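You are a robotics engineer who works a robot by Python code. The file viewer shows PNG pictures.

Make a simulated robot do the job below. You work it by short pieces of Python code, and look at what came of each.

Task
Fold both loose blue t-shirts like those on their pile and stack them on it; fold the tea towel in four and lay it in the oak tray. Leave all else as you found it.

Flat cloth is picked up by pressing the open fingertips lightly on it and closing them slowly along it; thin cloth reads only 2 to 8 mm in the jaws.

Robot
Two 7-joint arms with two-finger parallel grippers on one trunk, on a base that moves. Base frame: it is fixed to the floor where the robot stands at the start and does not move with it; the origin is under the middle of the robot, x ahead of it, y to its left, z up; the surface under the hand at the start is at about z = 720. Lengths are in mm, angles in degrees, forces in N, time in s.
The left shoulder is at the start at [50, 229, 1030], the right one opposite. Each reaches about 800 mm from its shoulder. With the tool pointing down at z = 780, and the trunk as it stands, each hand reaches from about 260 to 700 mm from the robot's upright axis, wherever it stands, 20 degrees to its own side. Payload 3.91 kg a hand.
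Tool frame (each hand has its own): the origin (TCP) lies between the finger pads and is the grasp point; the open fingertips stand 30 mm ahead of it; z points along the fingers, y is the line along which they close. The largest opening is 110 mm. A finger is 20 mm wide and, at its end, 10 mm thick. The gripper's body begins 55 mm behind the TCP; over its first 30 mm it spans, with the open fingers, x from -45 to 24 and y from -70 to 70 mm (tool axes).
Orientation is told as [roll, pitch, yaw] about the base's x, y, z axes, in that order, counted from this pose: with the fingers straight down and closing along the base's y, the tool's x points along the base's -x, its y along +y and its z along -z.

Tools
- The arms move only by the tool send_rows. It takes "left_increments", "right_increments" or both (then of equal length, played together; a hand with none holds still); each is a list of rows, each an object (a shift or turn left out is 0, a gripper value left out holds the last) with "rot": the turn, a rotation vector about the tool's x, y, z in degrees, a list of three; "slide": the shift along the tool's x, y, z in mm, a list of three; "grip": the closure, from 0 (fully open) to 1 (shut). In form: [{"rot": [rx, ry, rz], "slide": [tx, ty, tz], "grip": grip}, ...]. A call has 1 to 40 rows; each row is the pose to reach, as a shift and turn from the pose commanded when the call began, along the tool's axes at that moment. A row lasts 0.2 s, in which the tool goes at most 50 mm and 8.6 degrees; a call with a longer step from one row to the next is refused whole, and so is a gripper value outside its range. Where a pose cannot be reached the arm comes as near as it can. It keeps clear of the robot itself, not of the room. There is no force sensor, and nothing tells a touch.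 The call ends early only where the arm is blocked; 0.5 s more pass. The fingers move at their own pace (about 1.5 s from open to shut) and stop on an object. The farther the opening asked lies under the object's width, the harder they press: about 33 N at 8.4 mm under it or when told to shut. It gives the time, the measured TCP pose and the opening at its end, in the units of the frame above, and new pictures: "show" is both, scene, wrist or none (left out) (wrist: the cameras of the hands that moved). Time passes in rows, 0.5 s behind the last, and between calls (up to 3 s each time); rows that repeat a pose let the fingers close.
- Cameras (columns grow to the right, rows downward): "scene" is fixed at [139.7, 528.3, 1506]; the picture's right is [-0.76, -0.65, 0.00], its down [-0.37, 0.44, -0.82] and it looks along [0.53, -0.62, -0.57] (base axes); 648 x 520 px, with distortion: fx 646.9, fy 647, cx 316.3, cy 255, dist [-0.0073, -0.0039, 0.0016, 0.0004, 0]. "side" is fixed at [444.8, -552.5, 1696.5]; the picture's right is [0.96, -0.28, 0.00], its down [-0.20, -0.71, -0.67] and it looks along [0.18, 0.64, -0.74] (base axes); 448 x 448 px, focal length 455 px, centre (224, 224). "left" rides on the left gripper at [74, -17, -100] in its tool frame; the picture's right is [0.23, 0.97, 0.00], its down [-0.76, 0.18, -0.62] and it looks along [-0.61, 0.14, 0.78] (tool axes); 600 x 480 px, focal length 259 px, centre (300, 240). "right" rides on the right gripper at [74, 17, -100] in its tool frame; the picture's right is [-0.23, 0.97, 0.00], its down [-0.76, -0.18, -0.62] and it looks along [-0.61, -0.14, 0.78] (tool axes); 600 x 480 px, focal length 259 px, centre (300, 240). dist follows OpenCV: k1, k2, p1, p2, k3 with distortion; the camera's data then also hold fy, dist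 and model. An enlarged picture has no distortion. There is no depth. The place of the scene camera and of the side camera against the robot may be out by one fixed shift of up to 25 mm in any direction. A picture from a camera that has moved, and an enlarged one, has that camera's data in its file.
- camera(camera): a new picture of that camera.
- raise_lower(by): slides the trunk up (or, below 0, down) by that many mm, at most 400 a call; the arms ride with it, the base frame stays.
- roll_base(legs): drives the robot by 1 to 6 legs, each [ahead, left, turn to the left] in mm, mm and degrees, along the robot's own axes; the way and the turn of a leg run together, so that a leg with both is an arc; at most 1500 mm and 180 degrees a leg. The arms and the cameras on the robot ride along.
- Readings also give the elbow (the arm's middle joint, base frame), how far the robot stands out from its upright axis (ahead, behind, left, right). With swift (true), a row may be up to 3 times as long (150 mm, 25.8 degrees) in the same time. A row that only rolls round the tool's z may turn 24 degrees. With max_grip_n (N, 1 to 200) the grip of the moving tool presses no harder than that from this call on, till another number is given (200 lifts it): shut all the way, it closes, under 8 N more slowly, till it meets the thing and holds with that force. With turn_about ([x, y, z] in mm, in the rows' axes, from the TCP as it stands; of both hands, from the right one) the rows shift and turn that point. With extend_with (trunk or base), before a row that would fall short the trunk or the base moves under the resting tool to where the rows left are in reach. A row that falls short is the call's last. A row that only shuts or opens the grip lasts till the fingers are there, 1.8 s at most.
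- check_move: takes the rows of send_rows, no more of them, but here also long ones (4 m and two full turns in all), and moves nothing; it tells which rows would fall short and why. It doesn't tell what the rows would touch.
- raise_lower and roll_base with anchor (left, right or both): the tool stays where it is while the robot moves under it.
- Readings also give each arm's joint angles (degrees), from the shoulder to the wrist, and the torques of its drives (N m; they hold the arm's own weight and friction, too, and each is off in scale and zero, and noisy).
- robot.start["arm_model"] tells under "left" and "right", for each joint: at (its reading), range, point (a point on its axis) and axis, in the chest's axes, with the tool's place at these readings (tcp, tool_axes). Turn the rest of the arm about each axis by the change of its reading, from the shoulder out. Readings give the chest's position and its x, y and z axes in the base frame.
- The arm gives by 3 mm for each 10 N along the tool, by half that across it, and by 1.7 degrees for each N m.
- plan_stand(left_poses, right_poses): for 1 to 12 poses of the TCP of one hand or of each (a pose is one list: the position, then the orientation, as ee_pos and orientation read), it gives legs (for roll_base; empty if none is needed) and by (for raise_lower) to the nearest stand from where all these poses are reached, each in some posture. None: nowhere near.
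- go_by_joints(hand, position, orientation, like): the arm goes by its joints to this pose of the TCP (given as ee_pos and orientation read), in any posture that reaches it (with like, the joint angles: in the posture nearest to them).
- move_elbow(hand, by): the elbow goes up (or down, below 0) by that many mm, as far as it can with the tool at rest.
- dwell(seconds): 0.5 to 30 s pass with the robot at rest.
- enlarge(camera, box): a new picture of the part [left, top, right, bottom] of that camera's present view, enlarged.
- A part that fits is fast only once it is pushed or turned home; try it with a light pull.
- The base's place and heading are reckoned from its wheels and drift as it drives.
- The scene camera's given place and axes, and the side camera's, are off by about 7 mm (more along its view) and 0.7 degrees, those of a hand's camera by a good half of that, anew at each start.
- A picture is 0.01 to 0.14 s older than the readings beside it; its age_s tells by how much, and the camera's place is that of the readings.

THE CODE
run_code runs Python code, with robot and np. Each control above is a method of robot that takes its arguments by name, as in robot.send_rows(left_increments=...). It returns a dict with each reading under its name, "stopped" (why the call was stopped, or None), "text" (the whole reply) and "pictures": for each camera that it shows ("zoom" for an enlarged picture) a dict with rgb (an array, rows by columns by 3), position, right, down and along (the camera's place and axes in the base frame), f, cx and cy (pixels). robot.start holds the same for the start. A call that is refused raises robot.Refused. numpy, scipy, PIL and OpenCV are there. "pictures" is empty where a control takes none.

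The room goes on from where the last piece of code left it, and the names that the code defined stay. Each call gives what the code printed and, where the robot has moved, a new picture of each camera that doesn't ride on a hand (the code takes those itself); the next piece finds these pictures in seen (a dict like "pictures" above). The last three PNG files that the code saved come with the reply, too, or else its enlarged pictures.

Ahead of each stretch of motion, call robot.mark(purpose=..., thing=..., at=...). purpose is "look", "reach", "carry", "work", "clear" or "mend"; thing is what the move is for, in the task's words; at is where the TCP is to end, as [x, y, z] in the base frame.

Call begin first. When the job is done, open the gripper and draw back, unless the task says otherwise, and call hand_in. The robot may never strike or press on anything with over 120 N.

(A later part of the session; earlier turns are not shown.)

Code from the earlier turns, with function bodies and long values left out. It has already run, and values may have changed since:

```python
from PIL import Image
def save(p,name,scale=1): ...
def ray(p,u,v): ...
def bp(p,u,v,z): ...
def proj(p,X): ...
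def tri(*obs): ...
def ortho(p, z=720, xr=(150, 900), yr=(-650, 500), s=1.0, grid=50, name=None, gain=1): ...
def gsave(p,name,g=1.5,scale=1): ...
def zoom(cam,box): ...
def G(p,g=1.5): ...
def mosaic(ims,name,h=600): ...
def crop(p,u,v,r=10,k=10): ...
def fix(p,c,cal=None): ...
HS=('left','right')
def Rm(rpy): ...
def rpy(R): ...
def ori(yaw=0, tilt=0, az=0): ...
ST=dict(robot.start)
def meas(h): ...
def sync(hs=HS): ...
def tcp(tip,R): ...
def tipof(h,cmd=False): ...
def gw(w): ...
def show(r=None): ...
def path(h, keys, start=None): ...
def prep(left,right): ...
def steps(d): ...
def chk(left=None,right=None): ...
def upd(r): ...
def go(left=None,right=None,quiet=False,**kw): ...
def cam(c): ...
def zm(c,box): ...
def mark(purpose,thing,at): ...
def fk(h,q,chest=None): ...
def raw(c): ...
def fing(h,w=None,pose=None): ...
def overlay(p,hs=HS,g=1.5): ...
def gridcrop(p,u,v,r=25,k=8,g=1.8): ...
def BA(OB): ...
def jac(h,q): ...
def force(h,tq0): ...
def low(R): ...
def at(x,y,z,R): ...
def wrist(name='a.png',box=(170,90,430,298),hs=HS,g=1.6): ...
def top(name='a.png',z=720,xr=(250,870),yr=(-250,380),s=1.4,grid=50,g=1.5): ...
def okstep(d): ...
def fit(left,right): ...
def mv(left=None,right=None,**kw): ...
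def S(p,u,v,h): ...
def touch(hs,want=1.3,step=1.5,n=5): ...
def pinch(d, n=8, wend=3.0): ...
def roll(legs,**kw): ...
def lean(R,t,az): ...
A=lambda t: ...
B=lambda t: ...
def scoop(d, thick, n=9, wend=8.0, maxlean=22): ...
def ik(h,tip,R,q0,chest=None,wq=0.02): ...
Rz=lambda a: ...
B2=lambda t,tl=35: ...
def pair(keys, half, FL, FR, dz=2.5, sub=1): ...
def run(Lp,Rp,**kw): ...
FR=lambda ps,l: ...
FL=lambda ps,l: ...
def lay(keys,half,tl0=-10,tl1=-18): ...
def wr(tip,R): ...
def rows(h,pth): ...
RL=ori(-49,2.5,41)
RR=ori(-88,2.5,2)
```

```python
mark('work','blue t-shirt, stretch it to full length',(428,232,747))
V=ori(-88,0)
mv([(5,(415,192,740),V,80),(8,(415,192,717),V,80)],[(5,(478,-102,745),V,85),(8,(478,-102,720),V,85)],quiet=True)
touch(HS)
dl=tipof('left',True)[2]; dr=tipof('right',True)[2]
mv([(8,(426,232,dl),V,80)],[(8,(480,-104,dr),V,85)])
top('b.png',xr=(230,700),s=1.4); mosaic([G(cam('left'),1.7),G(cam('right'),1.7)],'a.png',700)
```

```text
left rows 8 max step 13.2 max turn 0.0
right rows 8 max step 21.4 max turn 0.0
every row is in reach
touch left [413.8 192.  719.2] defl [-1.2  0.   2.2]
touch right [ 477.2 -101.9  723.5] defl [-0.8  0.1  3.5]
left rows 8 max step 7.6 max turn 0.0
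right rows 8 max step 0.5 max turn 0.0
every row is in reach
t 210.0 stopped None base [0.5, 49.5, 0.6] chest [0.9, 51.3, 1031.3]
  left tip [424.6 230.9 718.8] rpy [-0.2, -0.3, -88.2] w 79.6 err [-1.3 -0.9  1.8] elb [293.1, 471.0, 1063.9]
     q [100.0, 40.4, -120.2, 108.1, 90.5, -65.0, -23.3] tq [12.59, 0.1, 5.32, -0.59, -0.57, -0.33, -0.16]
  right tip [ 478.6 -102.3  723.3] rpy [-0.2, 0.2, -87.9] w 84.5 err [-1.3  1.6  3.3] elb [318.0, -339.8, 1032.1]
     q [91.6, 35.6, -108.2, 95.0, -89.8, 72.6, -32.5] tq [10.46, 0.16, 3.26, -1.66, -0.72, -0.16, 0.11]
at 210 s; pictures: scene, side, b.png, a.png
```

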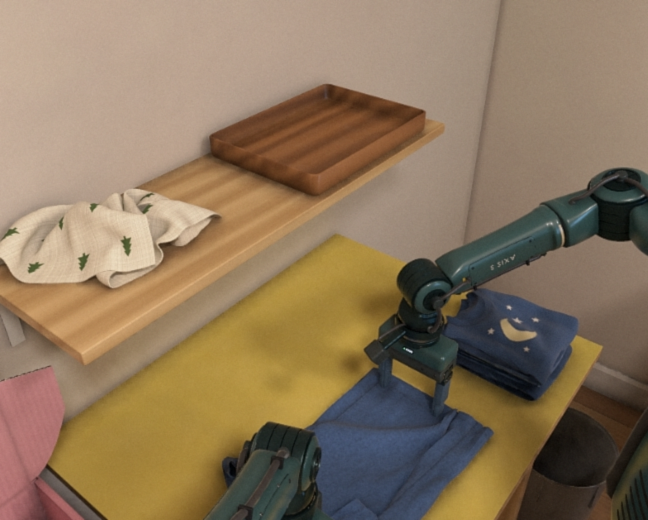

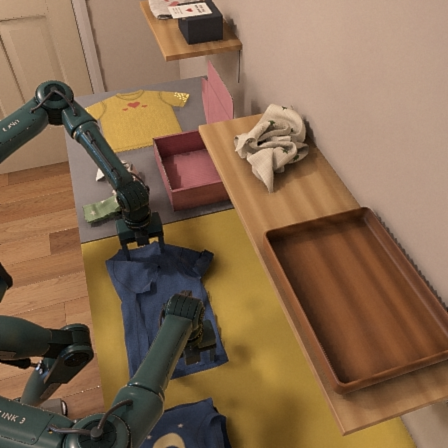

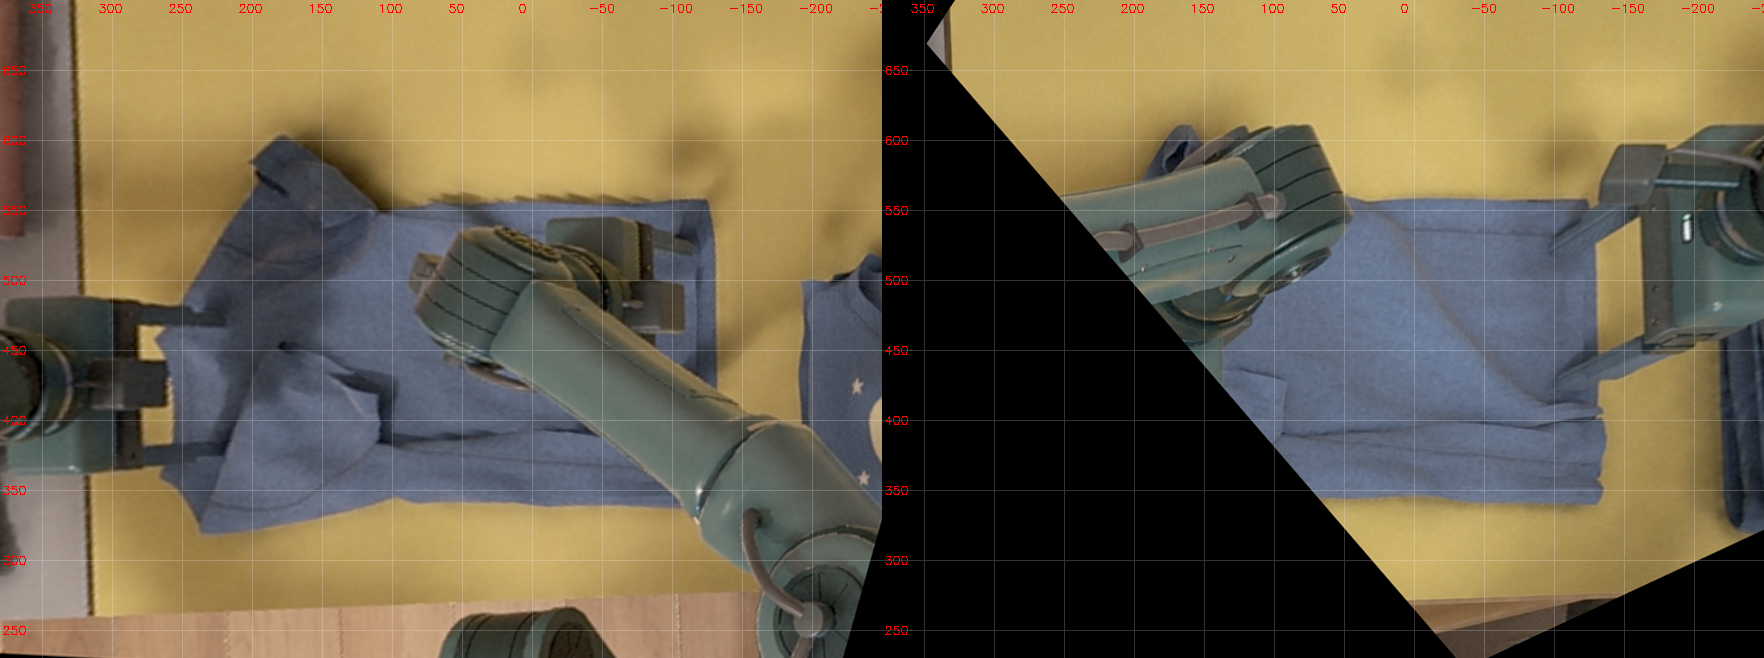

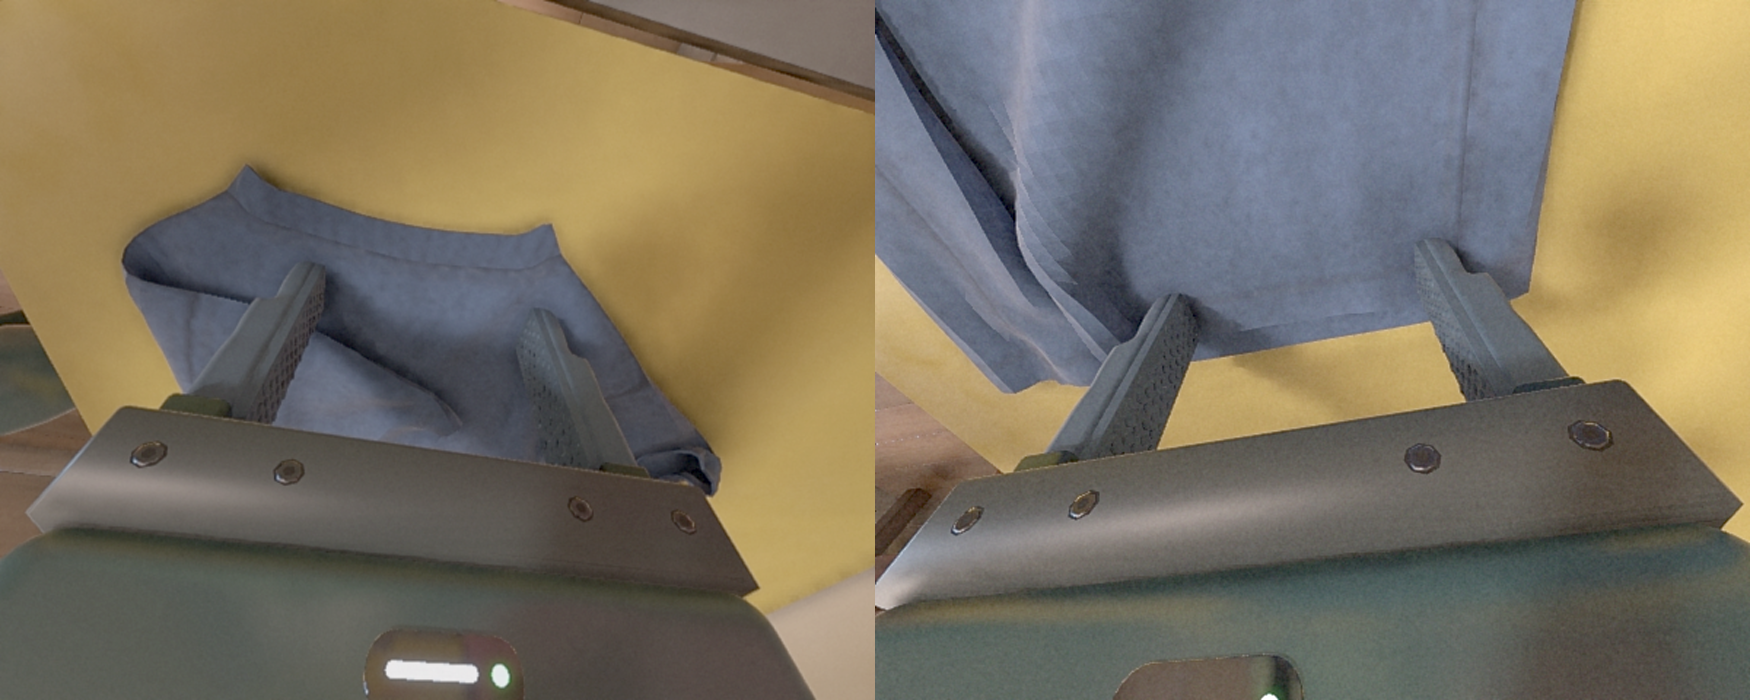

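```python
mark('work','blue t-shirt, tuck the near shoulder in',(400,192,753))
mv([(3,(420,228,748),V,60),(8,(366,196,745),V,4),(11,(366,196,723),V,4),(16,(396,193,723),V,4),(19,(410,190,760),V,15),(26,(545,160,790),ori(-112,6),36)],
   [(16,None,None,None),(19,(482,-104,750),V,75),(26,(545,-108,750),ori(-88,-2.5,2),30)])
top('b.png',xr=(230,700),s=1.4); Hl=zm('left',(130,30,470,302)); zs=zm('side',[170,235,230,295]); zc=zm('scene',[200,430,290,510])
mosaic([G(Hl,1.8),G(zs,1.9),G(zc,1.9)],'a.png',600)
```

```text
left rows 26 max step 27.5 max turn 4.4
right rows 26 max step 14.5 max turn 0.4
every row is in reach
t 216.3 stopped None base [0.5, 49.5, 0.6] chest [1.9, 51.1, 1033.0]
  left tip [544.3 160.5 790.1] rpy [5.9, 2.2, -112.0] w 36.4 err [-0.9  0.6  0.1] elb [337.2, 388.1, 1082.2]
     q [101.2, 23.2, -111.4, 82.3, 97.6, -71.3, -55.7] tq [17.07, 0.31, 7.87, -1.48, -0.25, 0.17, -0.07]
  right tip [ 544.3 -108.2  749.3] rpy [-2.4, -0.1, -88.0] w 30.2 err [-0.7 -0.1 -0.7] elb [337.2, -305.1, 1034.9]
     q [91.6, 28.4, -104.7, 74.9, -83.3, 78.7, -46.1] tq [15.83, 0.0, 5.39, -1.1, 0.04, 0.11, 0.13]
at 216 s; pictures: scene, side, b.png
```

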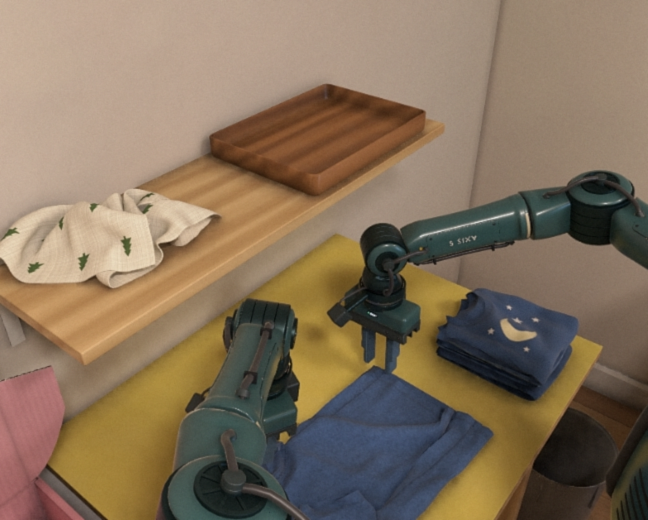

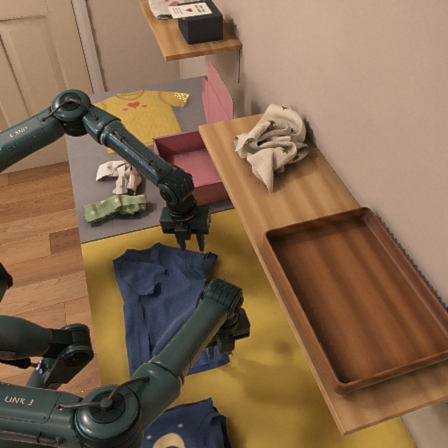

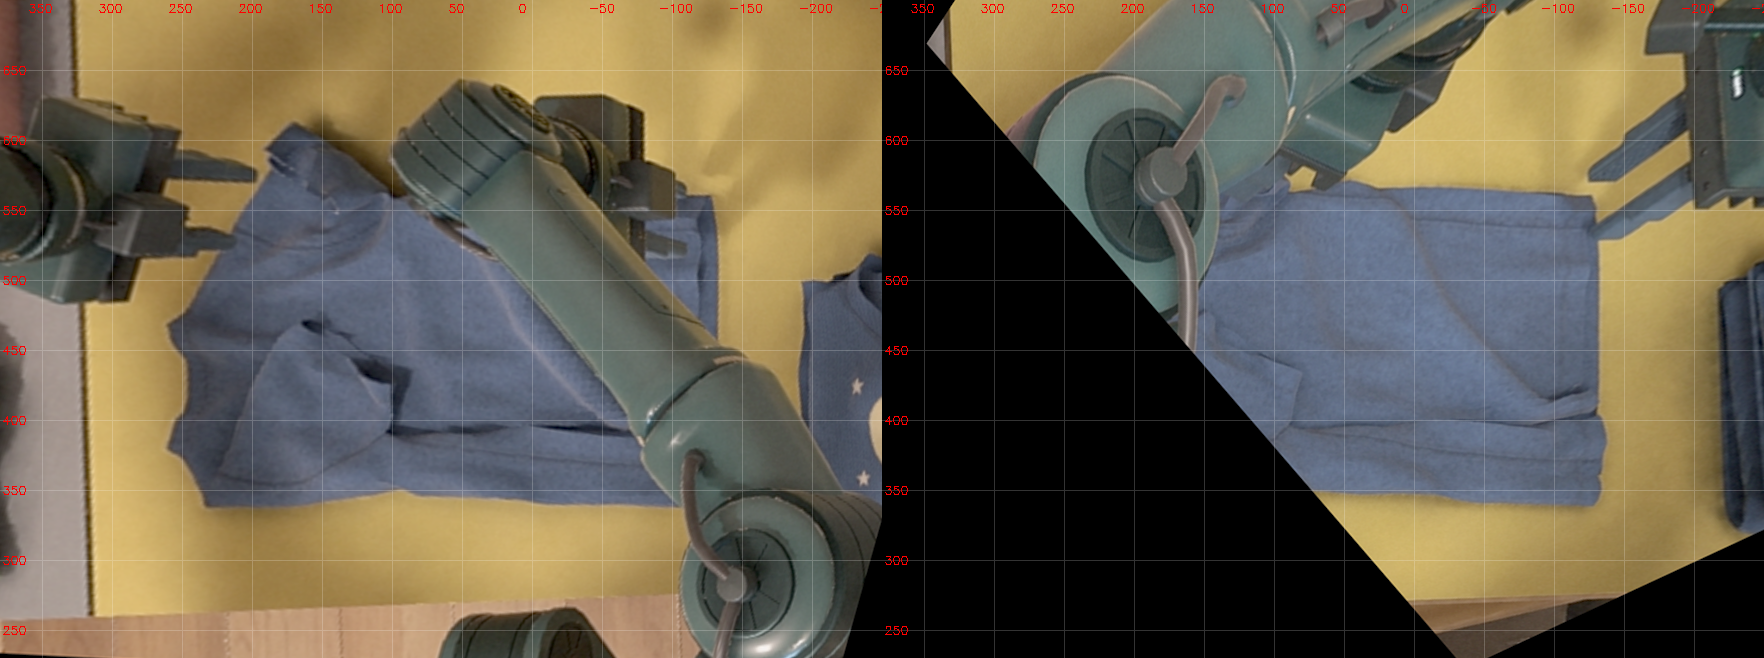

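View /workdir/runs/start0/a.png

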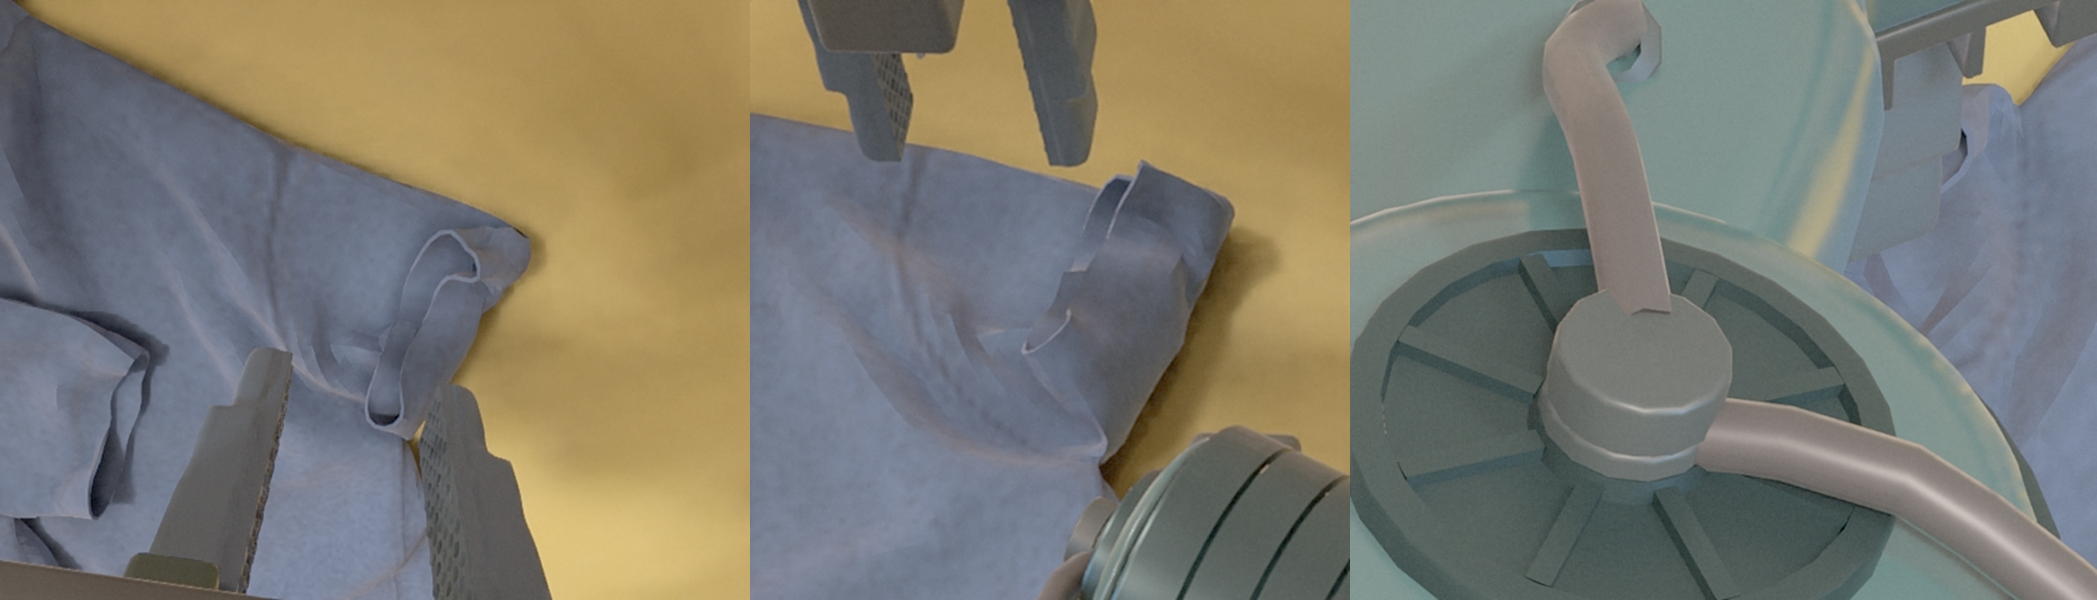

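```python
print(tri(S(Hl,478,268,600),S(zs,392,163,600)),tri(S(Hl,385,425,600),S(zs,277,350,600)),tri(S(Hl,437,290,600),S(zs,355,240,600)),tri(S(Hl,530,250,600),S(zs,482,212,600)))
Pr=cam('right')
a=ortho(Hl,z=740,xr=(510,650),yr=(70,230),s=5,grid=20,gain=1.7);b=ortho(Pr,z=723,xr=(480,620),yr=(-180,-20),s=5,grid=20,gain=1.6)
mosaic([a,b],'c.png',700)
```

```text
(array([587.8, 171.6, 744.4]), [2.2, 2.2]) (array([547.3, 120.9, 745. ]), [0.6, 0.6]) (array([575.5, 161. , 729.6]), [1.1, 1.1]) (array([610.8, 165.5, 722.6]), [1.9, 1.9])
at 216 s; pictures: c.png
```

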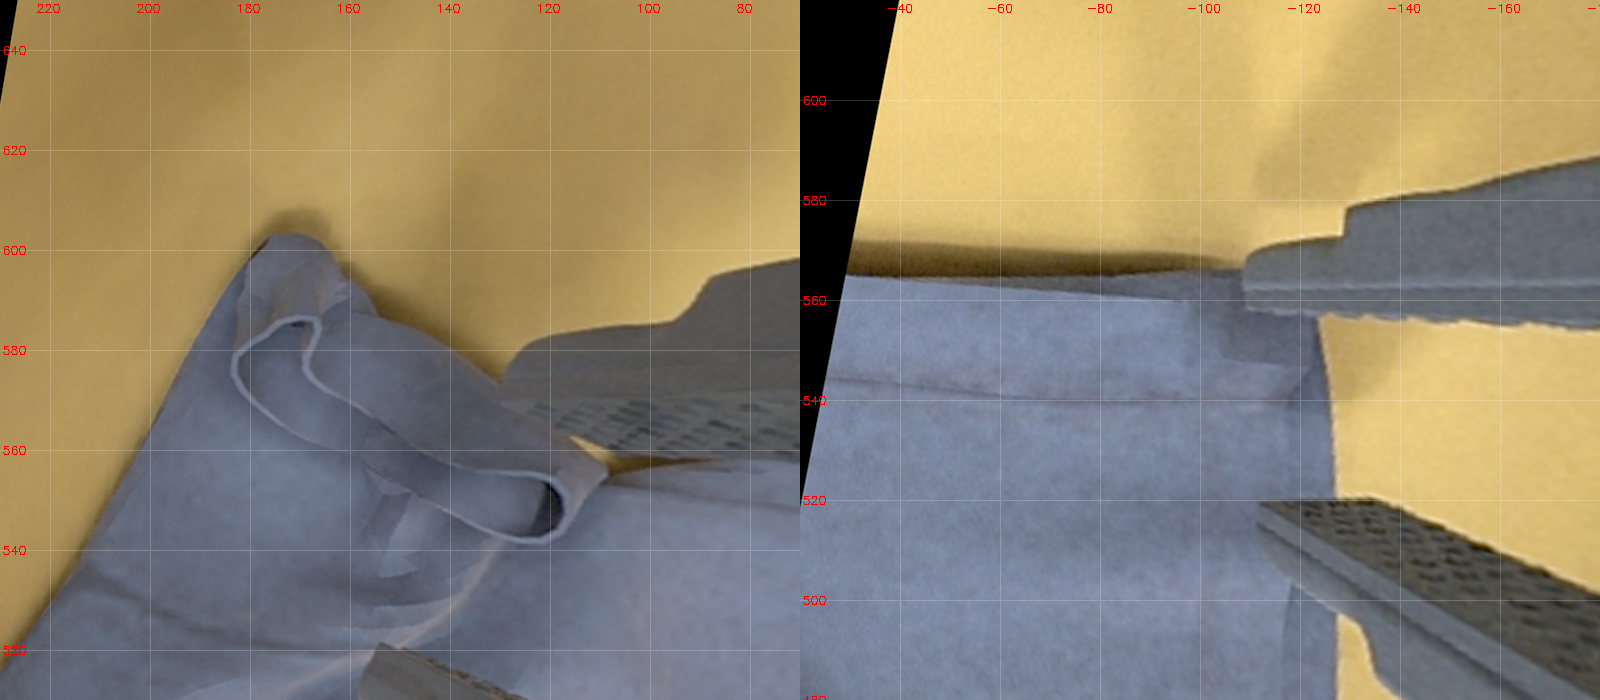

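```python
mark('reach','blue t-shirt, far cuff and far hem corner',(578,168,757))
RL=ori(-122,0); RR=ori(-88,-2.5,2)
mv([(4,(577,168,752),RL,38),(7,(577,168,727),RL,38)],[(3,(555,-106,738),RR,30),(7,(555,-106,721),RR,30)],quiet=True)
touch(['right'])
pinch({'left':None,'right':(-1,-0.03)})
wrist('a.png',box=(130,50,470,322),g=1.7)
if min(ST['left_width'],ST['right_width'])>0.8:
    mark('work','blue t-shirt, fold far side in',(392,160,770))
    L=[(2,(580,168,748),ori(-118,2),0),(5,(560,166,795),ori(-105,10),0),(9,(500,163,828),ori(-88,15),0),(13,(437,160,798),ori(-72,22),0),(16,(400,158,748),ori(-62,28),0)]
    Rr=[(2,(540,-106,730),ori(-88,0),0),(5,(528,-106,746),ori(-88,8),0),(9,(505,-107,756),ori(-88,18),0),(13,(486,-108,750),ori(-88,28),0),(16,(474,-108,740),ori(-88,35),0)]
    mv(L,Rr)
top('b.png',xr=(230,700),s=1.4)
```

```text
left rows 7 max step 17.5 max turn 3.5
right rows 7 max step 6.9 max turn 0.0
every row is in reach
touch right [ 554.7 -106.5  723.1] defl [-0.3 -0.5  2.1]
t 220.6 stopped None base [0.5, 49.5, 0.6] chest [1.7, 51.1, 1037.5]
  left tip [576.1 168.2 727.3] rpy [0.2, 0.1, -122.0] w 2.1 err [-1.   0.2  0.3] elb [353.0, 349.0, 1037.0]
     q [91.3, 15.8, -111.9, 61.4, 101.6, -71.7, -78.9] tq [18.22, 0.28, 6.62, -1.64, -0.11, 0.03, -0.13]
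  right tip [ 542.1 -106.4  723.5] rpy [-2.0, 0.0, -87.9] w 3.1 err [0.3 0.  1.9] elb [337.9, -303.1, 1026.0]
     q [88.8, 27.8, -106.0, 74.5, -85.1, 75.2, -45.7] tq [12.75, -0.58, 4.03, -0.64, 0.21, 0.2, 0.1]
left rows 16 max step 27.3 max turn 5.4
right rows 16 max step 8.3 max turn 2.8
every row is in reach
t 224.3 stopped None base [0.5, 49.5, 0.6] chest [2.0, 51.1, 1037.9]
  left tip [399.4 158.2 748.2] rpy [25.0, -12.9, -64.9] w 2.1 err [-0.6  0.3  0.2] elb [321.1, 426.2, 1076.9]
     q [100.5, 30.7, -122.1, 130.7, 49.8, -71.3, 48.9] tq [12.22, 0.12, 6.53, 0.57, -0.46, -0.18, -0.14]
  right tip [ 473.8 -108.2  739.9] rpy [35.2, -1.1, -88.2] w 3.1 err [-0.3 -0.3 -0.2] elb [288.0, -381.2, 1032.0]
     q [90.6, 44.8, -115.6, 123.6, -142.1, 68.2, 3.9] tq [10.96, -0.66, 5.37, 0.52, -0.5, 0.22, 0.15]
at 224 s; pictures: scene, side, a.png, b.png
```

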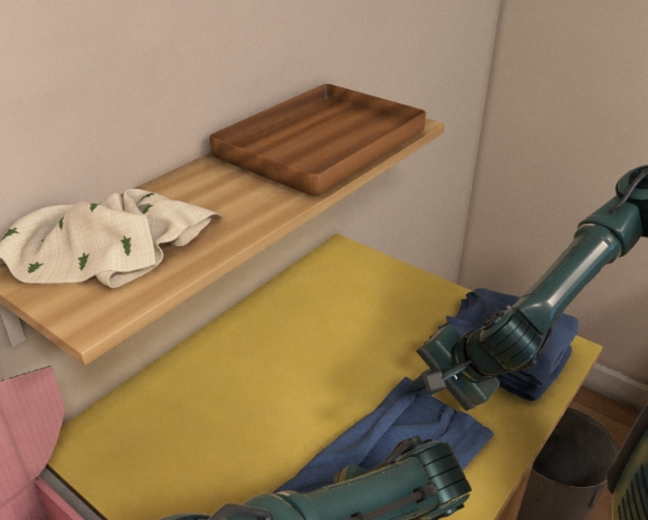

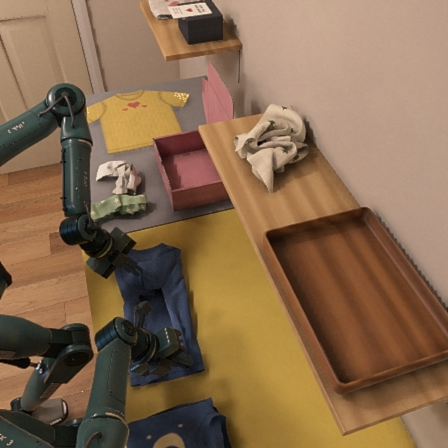

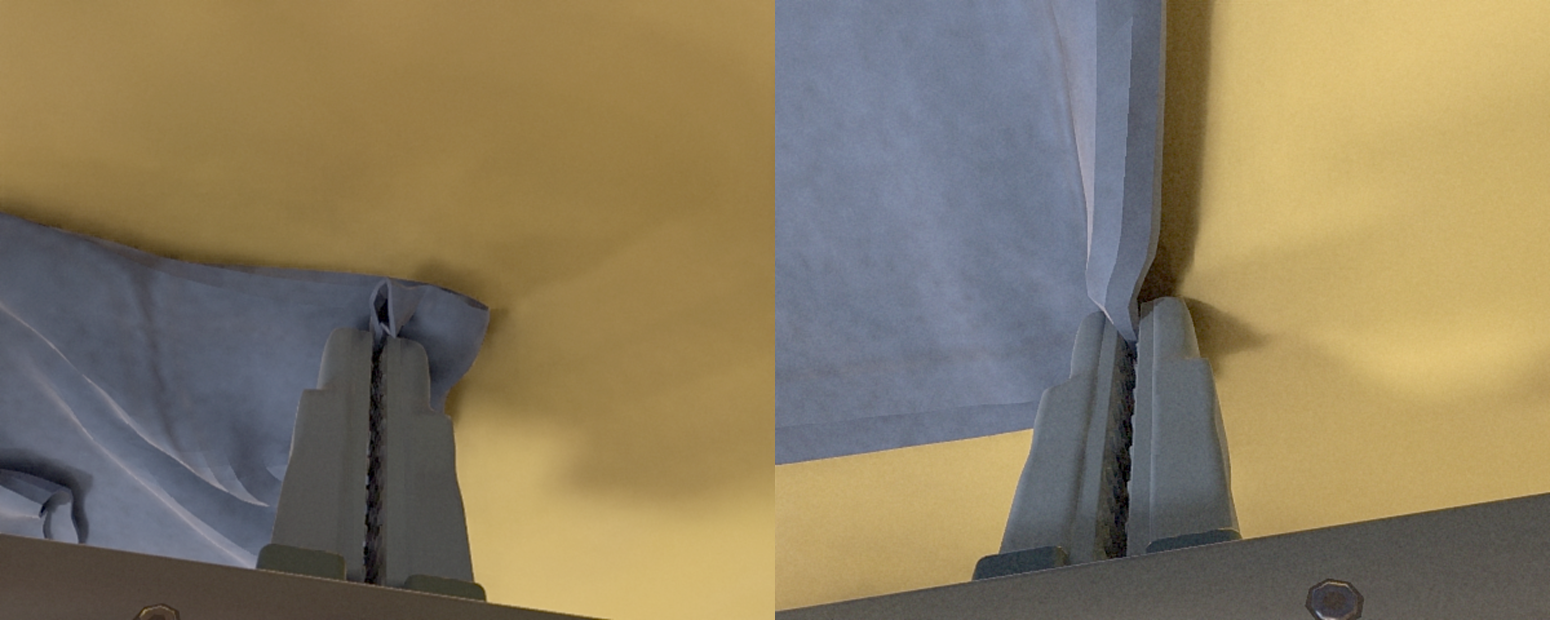

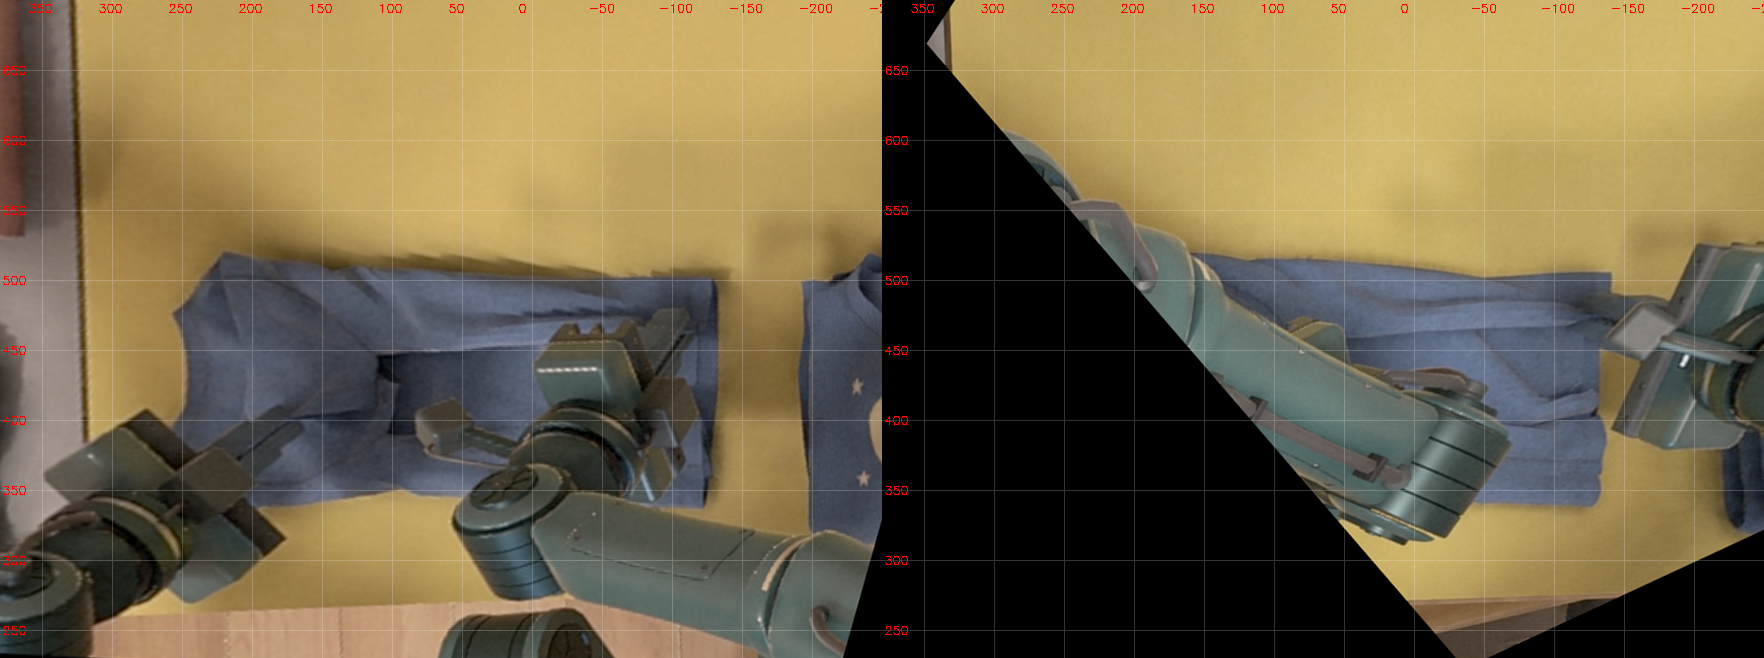

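```python
L=[(3,(375,148,741),ori(-62,28),0),(5,(369,146,738),ori(-62,28),14),(7,(357,143,743),ori(-60,24),20),(11,(380,168,790),ori(-42,10),34),(18,(484,232,790),ori(2,-10),38)]
Rr=[(3,(470,-108,735),ori(-88,36),0),(5,(464,-108,734),ori(-88,36),14),(7,(448,-108,738),ori(-88,34),18),(11,(415,-95,790),ori(-118,32),30),(18,(375,-10,830),ori(-165,32),40)]
mark('clear','blue t-shirt, far flap',(484,232,820))
mv(L,Rr)
top('b.png',xr=(250,620),s=1.5)
mosaic([G(zm('side',[100,235,215,395]),1.8),G(cam('left'),1.7)],'a.png',700)
```

```text
left rows 18 max step 24.9 max turn 8.0
right rows 18 max step 19.5 max turn 8.4
every row is in reach
t 228.4 stopped None base [0.5, 49.5, 0.6] chest [1.9, 51.0, 1037.7]
  left tip [483.5 232.2 790.3] rpy [0.3, 10.3, 2.2] w 37.7 err [-0.3  0.2  0.3] elb [315.2, 439.0, 1072.0]
     q [98.8, 33.8, -108.9, 85.1, 106.5, -83.6, 49.5] tq [16.0, -0.17, 7.57, -1.02, -0.01, 0.0, -0.07]
  right tip [374.6 -10.7 829. ] rpy [8.9, 30.8, -162.7] w 40.3 err [-0.4 -0.8 -0.9] elb [337.1, -300.9, 1007.9]
     q [84.0, 27.7, -90.0, 136.3, -126.5, 101.4, 90.5] tq [10.07, -0.24, 5.05, 0.14, -0.6, 0.12, 0.13]
at 228 s; pictures: scene, side, b.png, a.png
```

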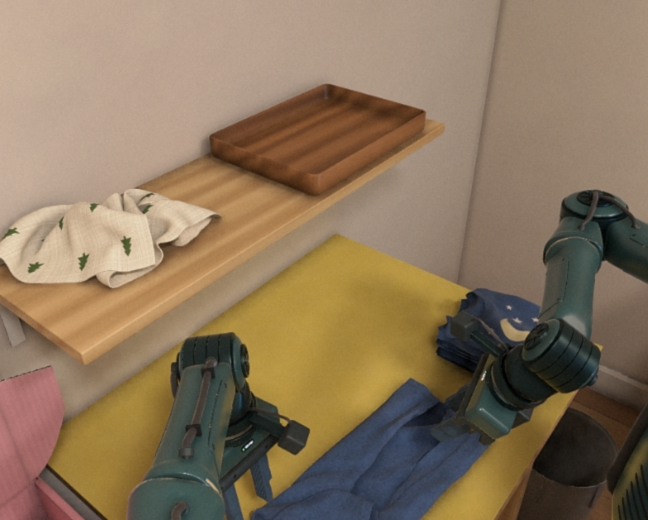

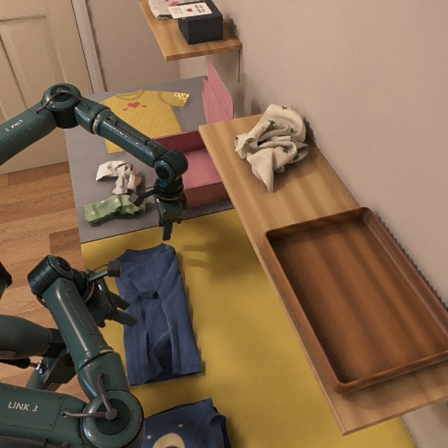

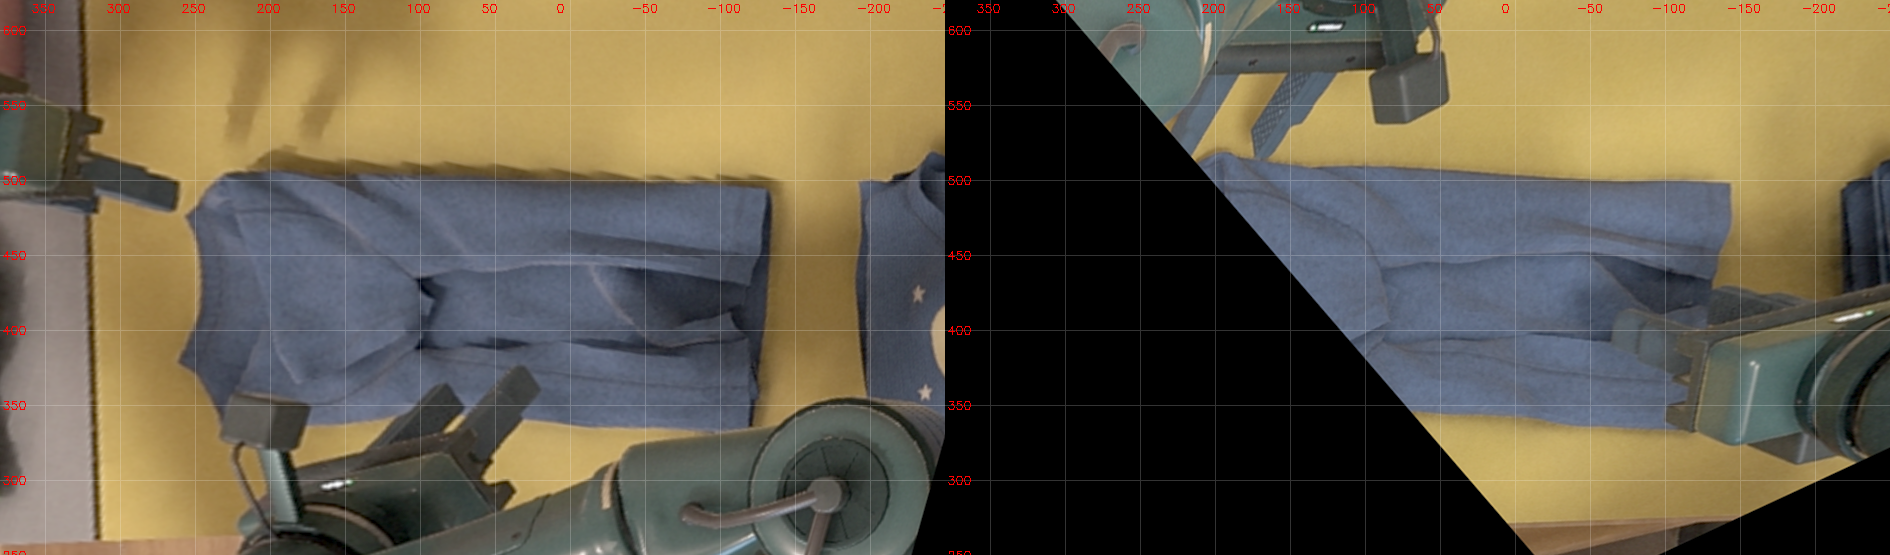

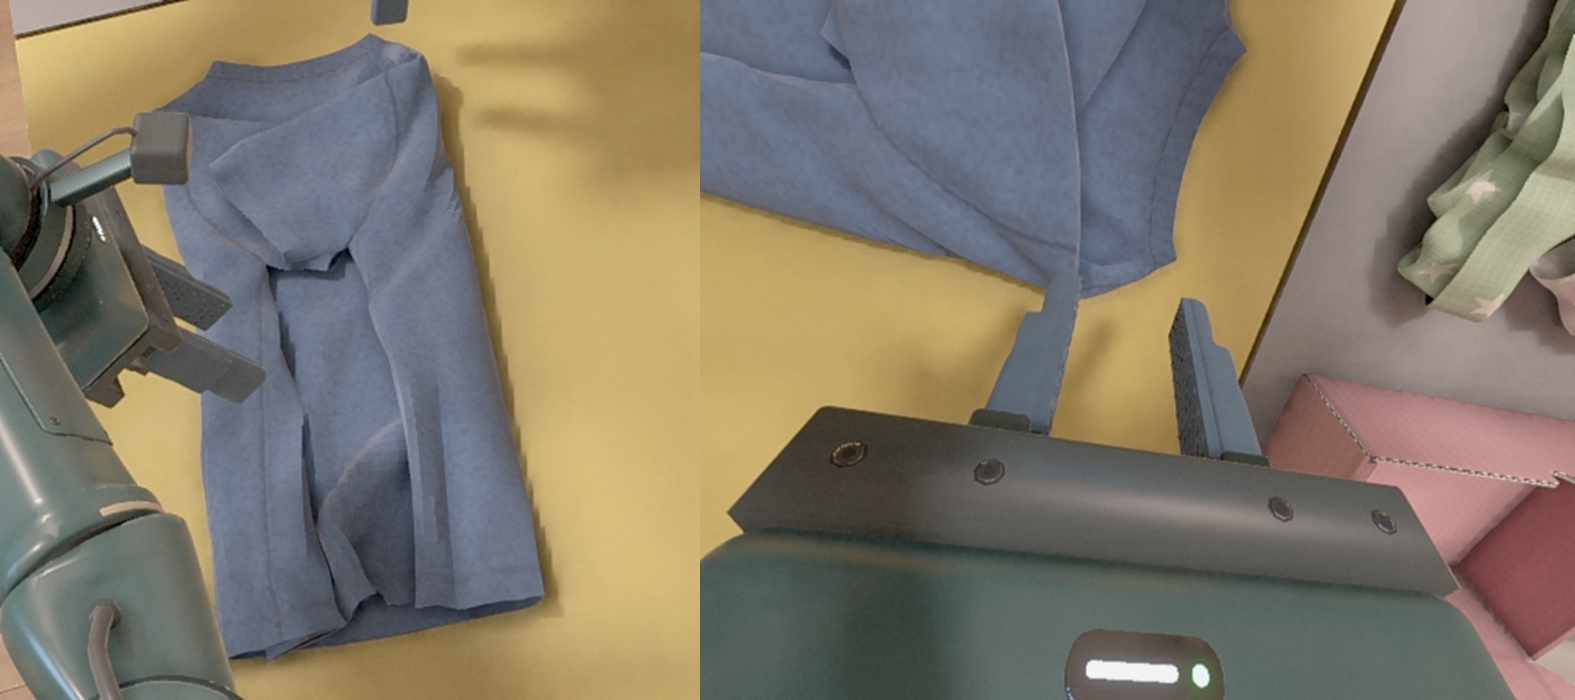

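```python
mark('reach','blue t-shirt, both hem corners',(478,-125,750))
roll([[0,-120,0]])
mv([(13,(472,-119,752),A(5),36)],[(13,(362,-111,755),B2(5),36)])
Pl,Pr=cam('left'),cam('right')
a=ortho(Pl,z=721,xr=(410,530),yr=(-170,-30),s=5,grid=20,gain=1.6);b=ortho(Pr,z=724,xr=(310,430),yr=(-170,-30),s=5,grid=20,gain=1.6)
mosaic([a,b],'a.png',650)
```

```text
t 230.2 stopped None base [4.1, -71.2, 0.5] chest [2.5, -68.0, 1037.7]
  left tip [484.1 113.4 790. ] rpy [0.3, 10.2, 2.1] w 37.7 err [0. 0. 0.] elb [315.1, 320.0, 1072.1]
     q [98.8, 33.8, -109.0, 85.3, 106.4, -83.5, 49.5] tq [15.67, 0.05, 7.73, -1.21, 0.15, -0.09, -0.14]
  right tip [ 374.8 -129.6  829.6] rpy [9.1, 30.8, -162.5] w 40.3 err [0. 0. 0.] elb [338.1, -420.1, 1008.0]
     q [84.0, 27.5, -90.0, 136.3, -126.4, 101.6, 90.5] tq [10.67, -0.91, 4.81, -0.42, -0.5, 0.26, 0.14]
stands out [580.0, 300.0, 460.0, 410.0]
left rows 13 max step 27.4 max turn 0.5
right rows 13 max step 9.0 max turn 1.6
every row is in reach
t 233.7 stopped None base [4.1, -71.5, 0.5] chest [2.5, -68.4, 1038.4]
  left tip [ 473.  -119.1  752.1] rpy [5.1, 9.8, 2.8] w 36.9 err [1.  0.1 0.1] elb [357.0, 112.1, 1037.9]
     q [90.9, -6.1, -107.2, 57.9, 106.9, -84.8, 63.3] tq [16.39, 0.62, 6.49, -1.59, 0.08, -0.2, -0.16]
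  right tip [ 361.9 -110.8  754.9] rpy [-4.4, 34.9, 179.2] w 35.9 err [ 0.   0.2 -0.1] elb [326.1, -413.0, 942.1]
     q [71.0, 26.1, -99.0, 135.1, -148.7, 98.2, 107.7] tq [9.93, -0.61, 4.54, 1.62, -0.58, 0.19, 0.1]
at 234 s; pictures: scene, side, a.png
```

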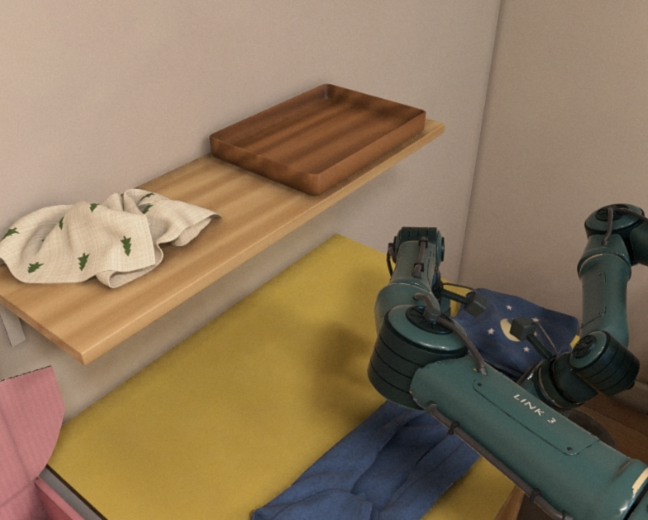

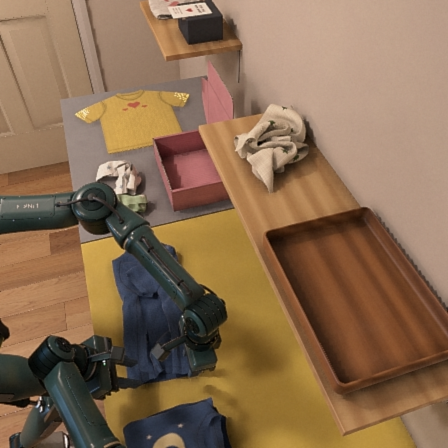

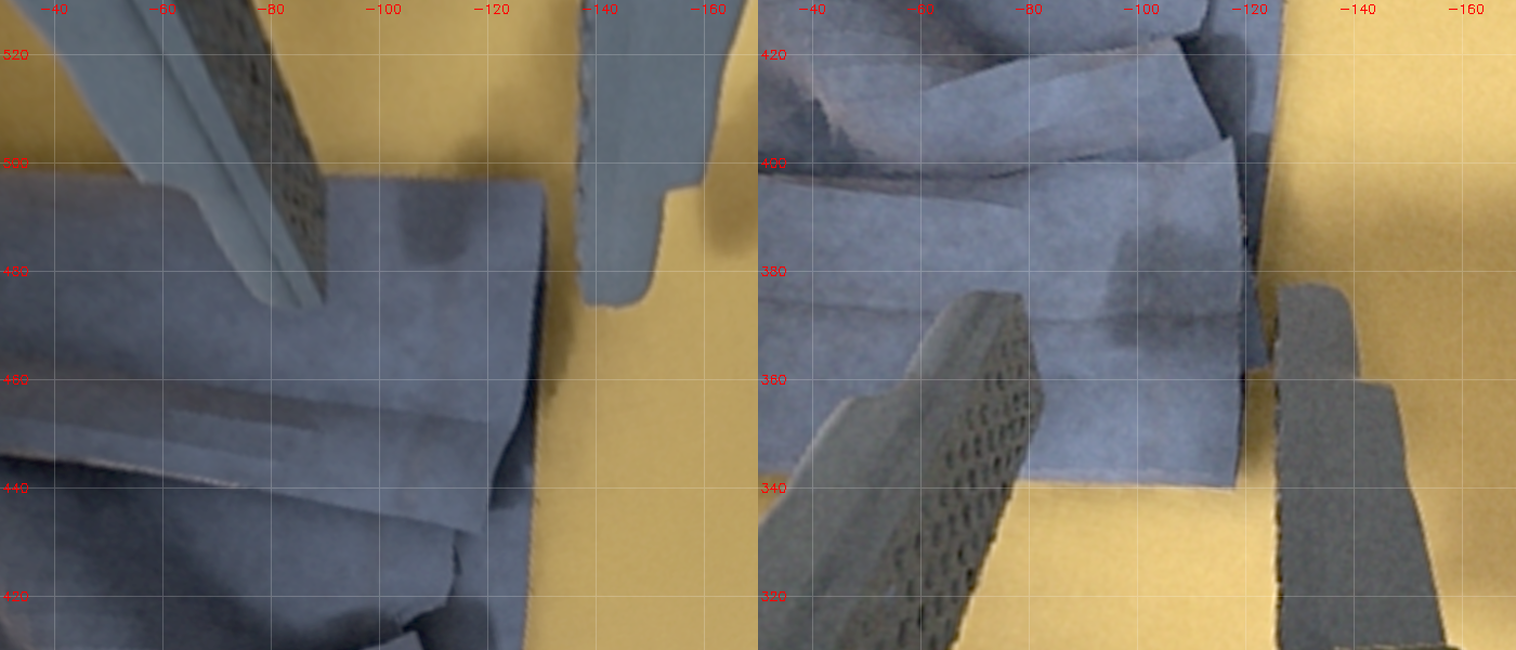

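```python
import inspect
show()
top('a.png',z=724,xr=(250,700),yr=(-430,330),s=1.2)
Image.fromarray(G(cam('scene'),1.3) if False else cam('scene')['rgb']).save('b.png')
wrist('c.png')
```

```text
t 233.7 stopped None base [4.1, -71.5, 0.5] chest [2.5, -68.4, 1038.4]
  left tip [ 473.  -119.1  752.1] rpy [5.1, 9.8, 2.8] w 36.9 err [1.  0.1 0.1] elb [357.0, 112.1, 1037.9]
     q [90.9, -6.1, -107.2, 57.9, 106.9, -84.8, 63.3] tq [16.39, 0.62, 6.49, -1.59, 0.08, -0.2, -0.16]
  right tip [ 361.9 -110.8  754.9] rpy [-4.4, 34.9, 179.2] w 35.9 err [ 0.   0.2 -0.1] elb [326.1, -413.0, 942.1]
     q [71.0, 26.1, -99.0, 135.1, -148.7, 98.2, 107.7] tq [9.93, -0.61, 4.54, 1.62, -0.58, 0.19, 0.1]
at 234 s; pictures: a.png, b.png, c.png
```

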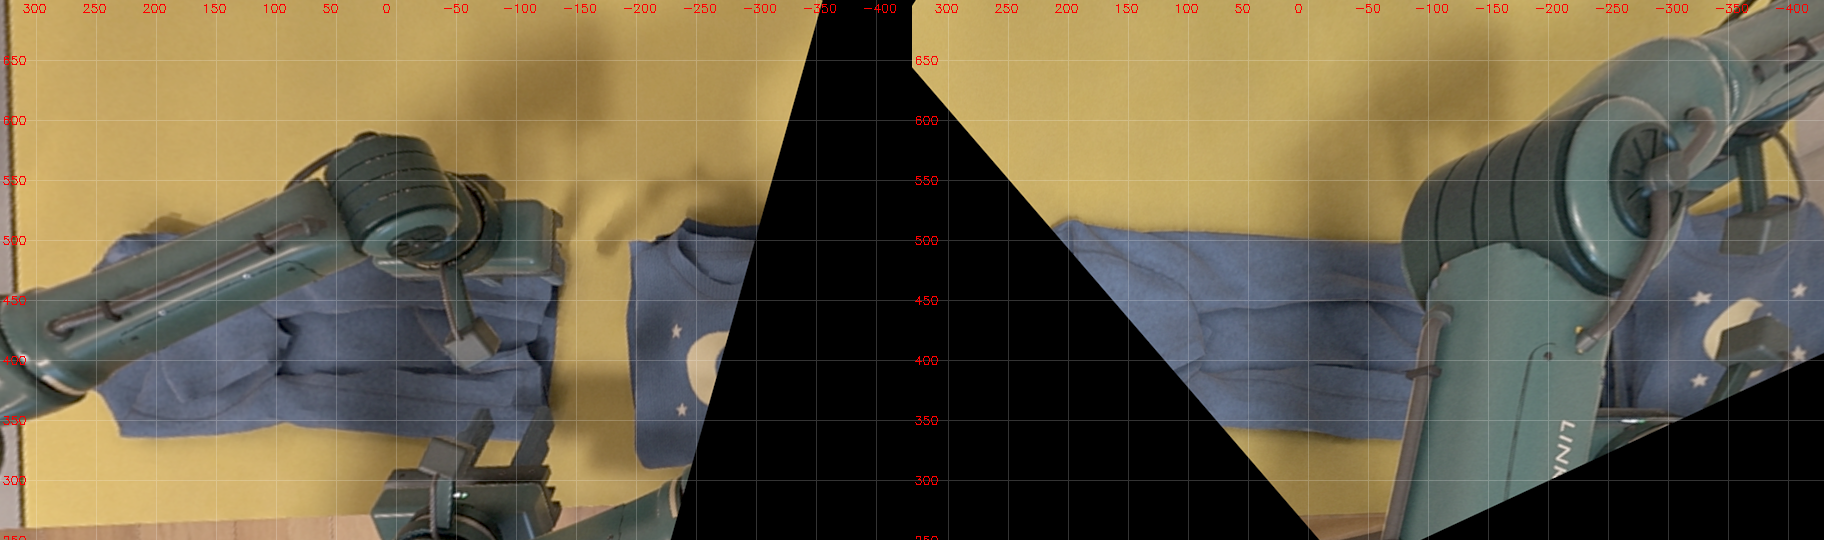

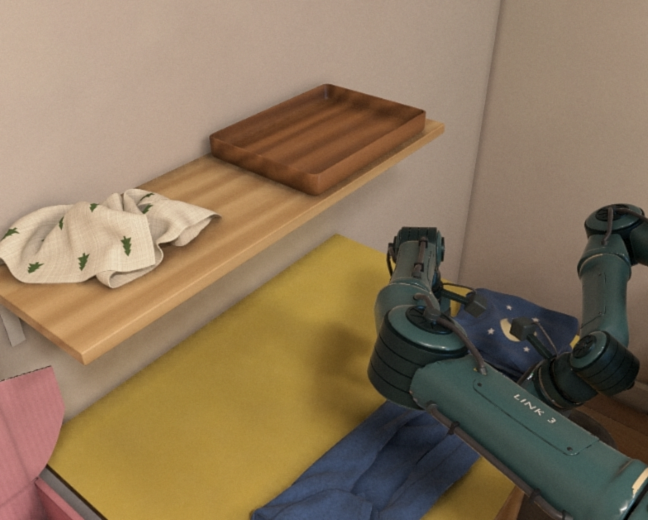

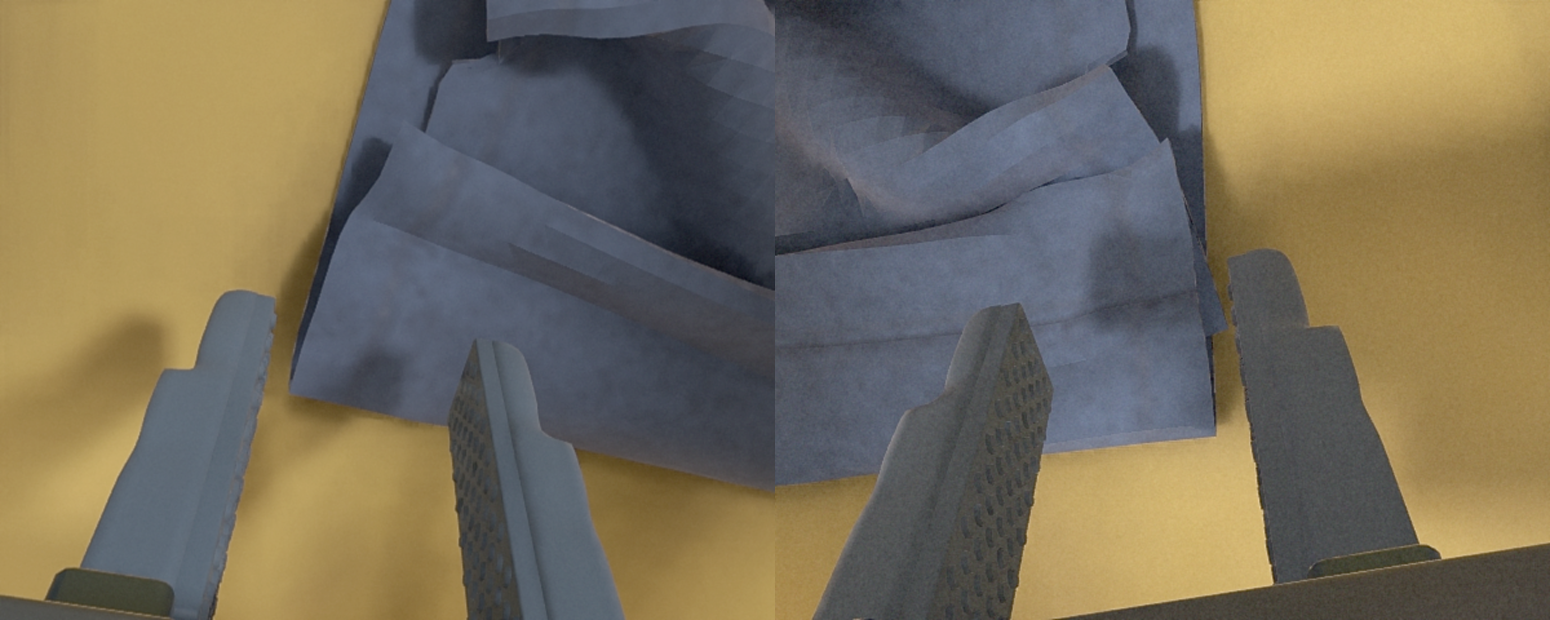

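```python
mark('reach','hem corners of the second t-shirt',(474,-116,750))
mv([(3,at(474,-116.5,720.5,A(5)),A(5),36)],[(3,at(364,-109,723.5,B2(5)),B2(5),36)],quiet=True)
touch(HS)
show()
wrist('c.png')
```

```text
left rows 3 max step 14.5 max turn 0.0
right rows 3 max step 12.6 max turn 0.0
every row is in reach
touch left [ 474.3 -116.5  719.3] defl [ 0.3 -0.   2.3]
touch right [ 364.7 -108.7  726.9] defl [0.7 0.3 2.6]
t 236.8 stopped None base [4.1, -71.5, 0.5] chest [1.9, -68.5, 1038.1]
  left tip [ 474.3 -116.5  719.3] rpy [5.0, 9.7, 2.8] w 36.4 err [0.3 0.2 2.3] elb [355.8, 108.7, 1017.1]
     q [87.1, -6.7, -108.2, 55.6, 104.5, -82.5, 62.0] tq [12.96, -0.16, 4.95, -1.37, -0.26, 0.42, -0.14]
  right tip [ 364.7 -108.7  726.9] rpy [-4.5, 35.1, 179.1] w 35.9 err [0.7 0.3 2.6] elb [321.9, -411.9, 930.0]
     q [68.9, 25.8, -102.7, 131.9, -153.3, 95.0, 108.4] tq [8.53, -1.04, 3.03, 1.2, -0.09, 0.07, 0.14]
at 237 s; pictures: scene, side, c.png
```

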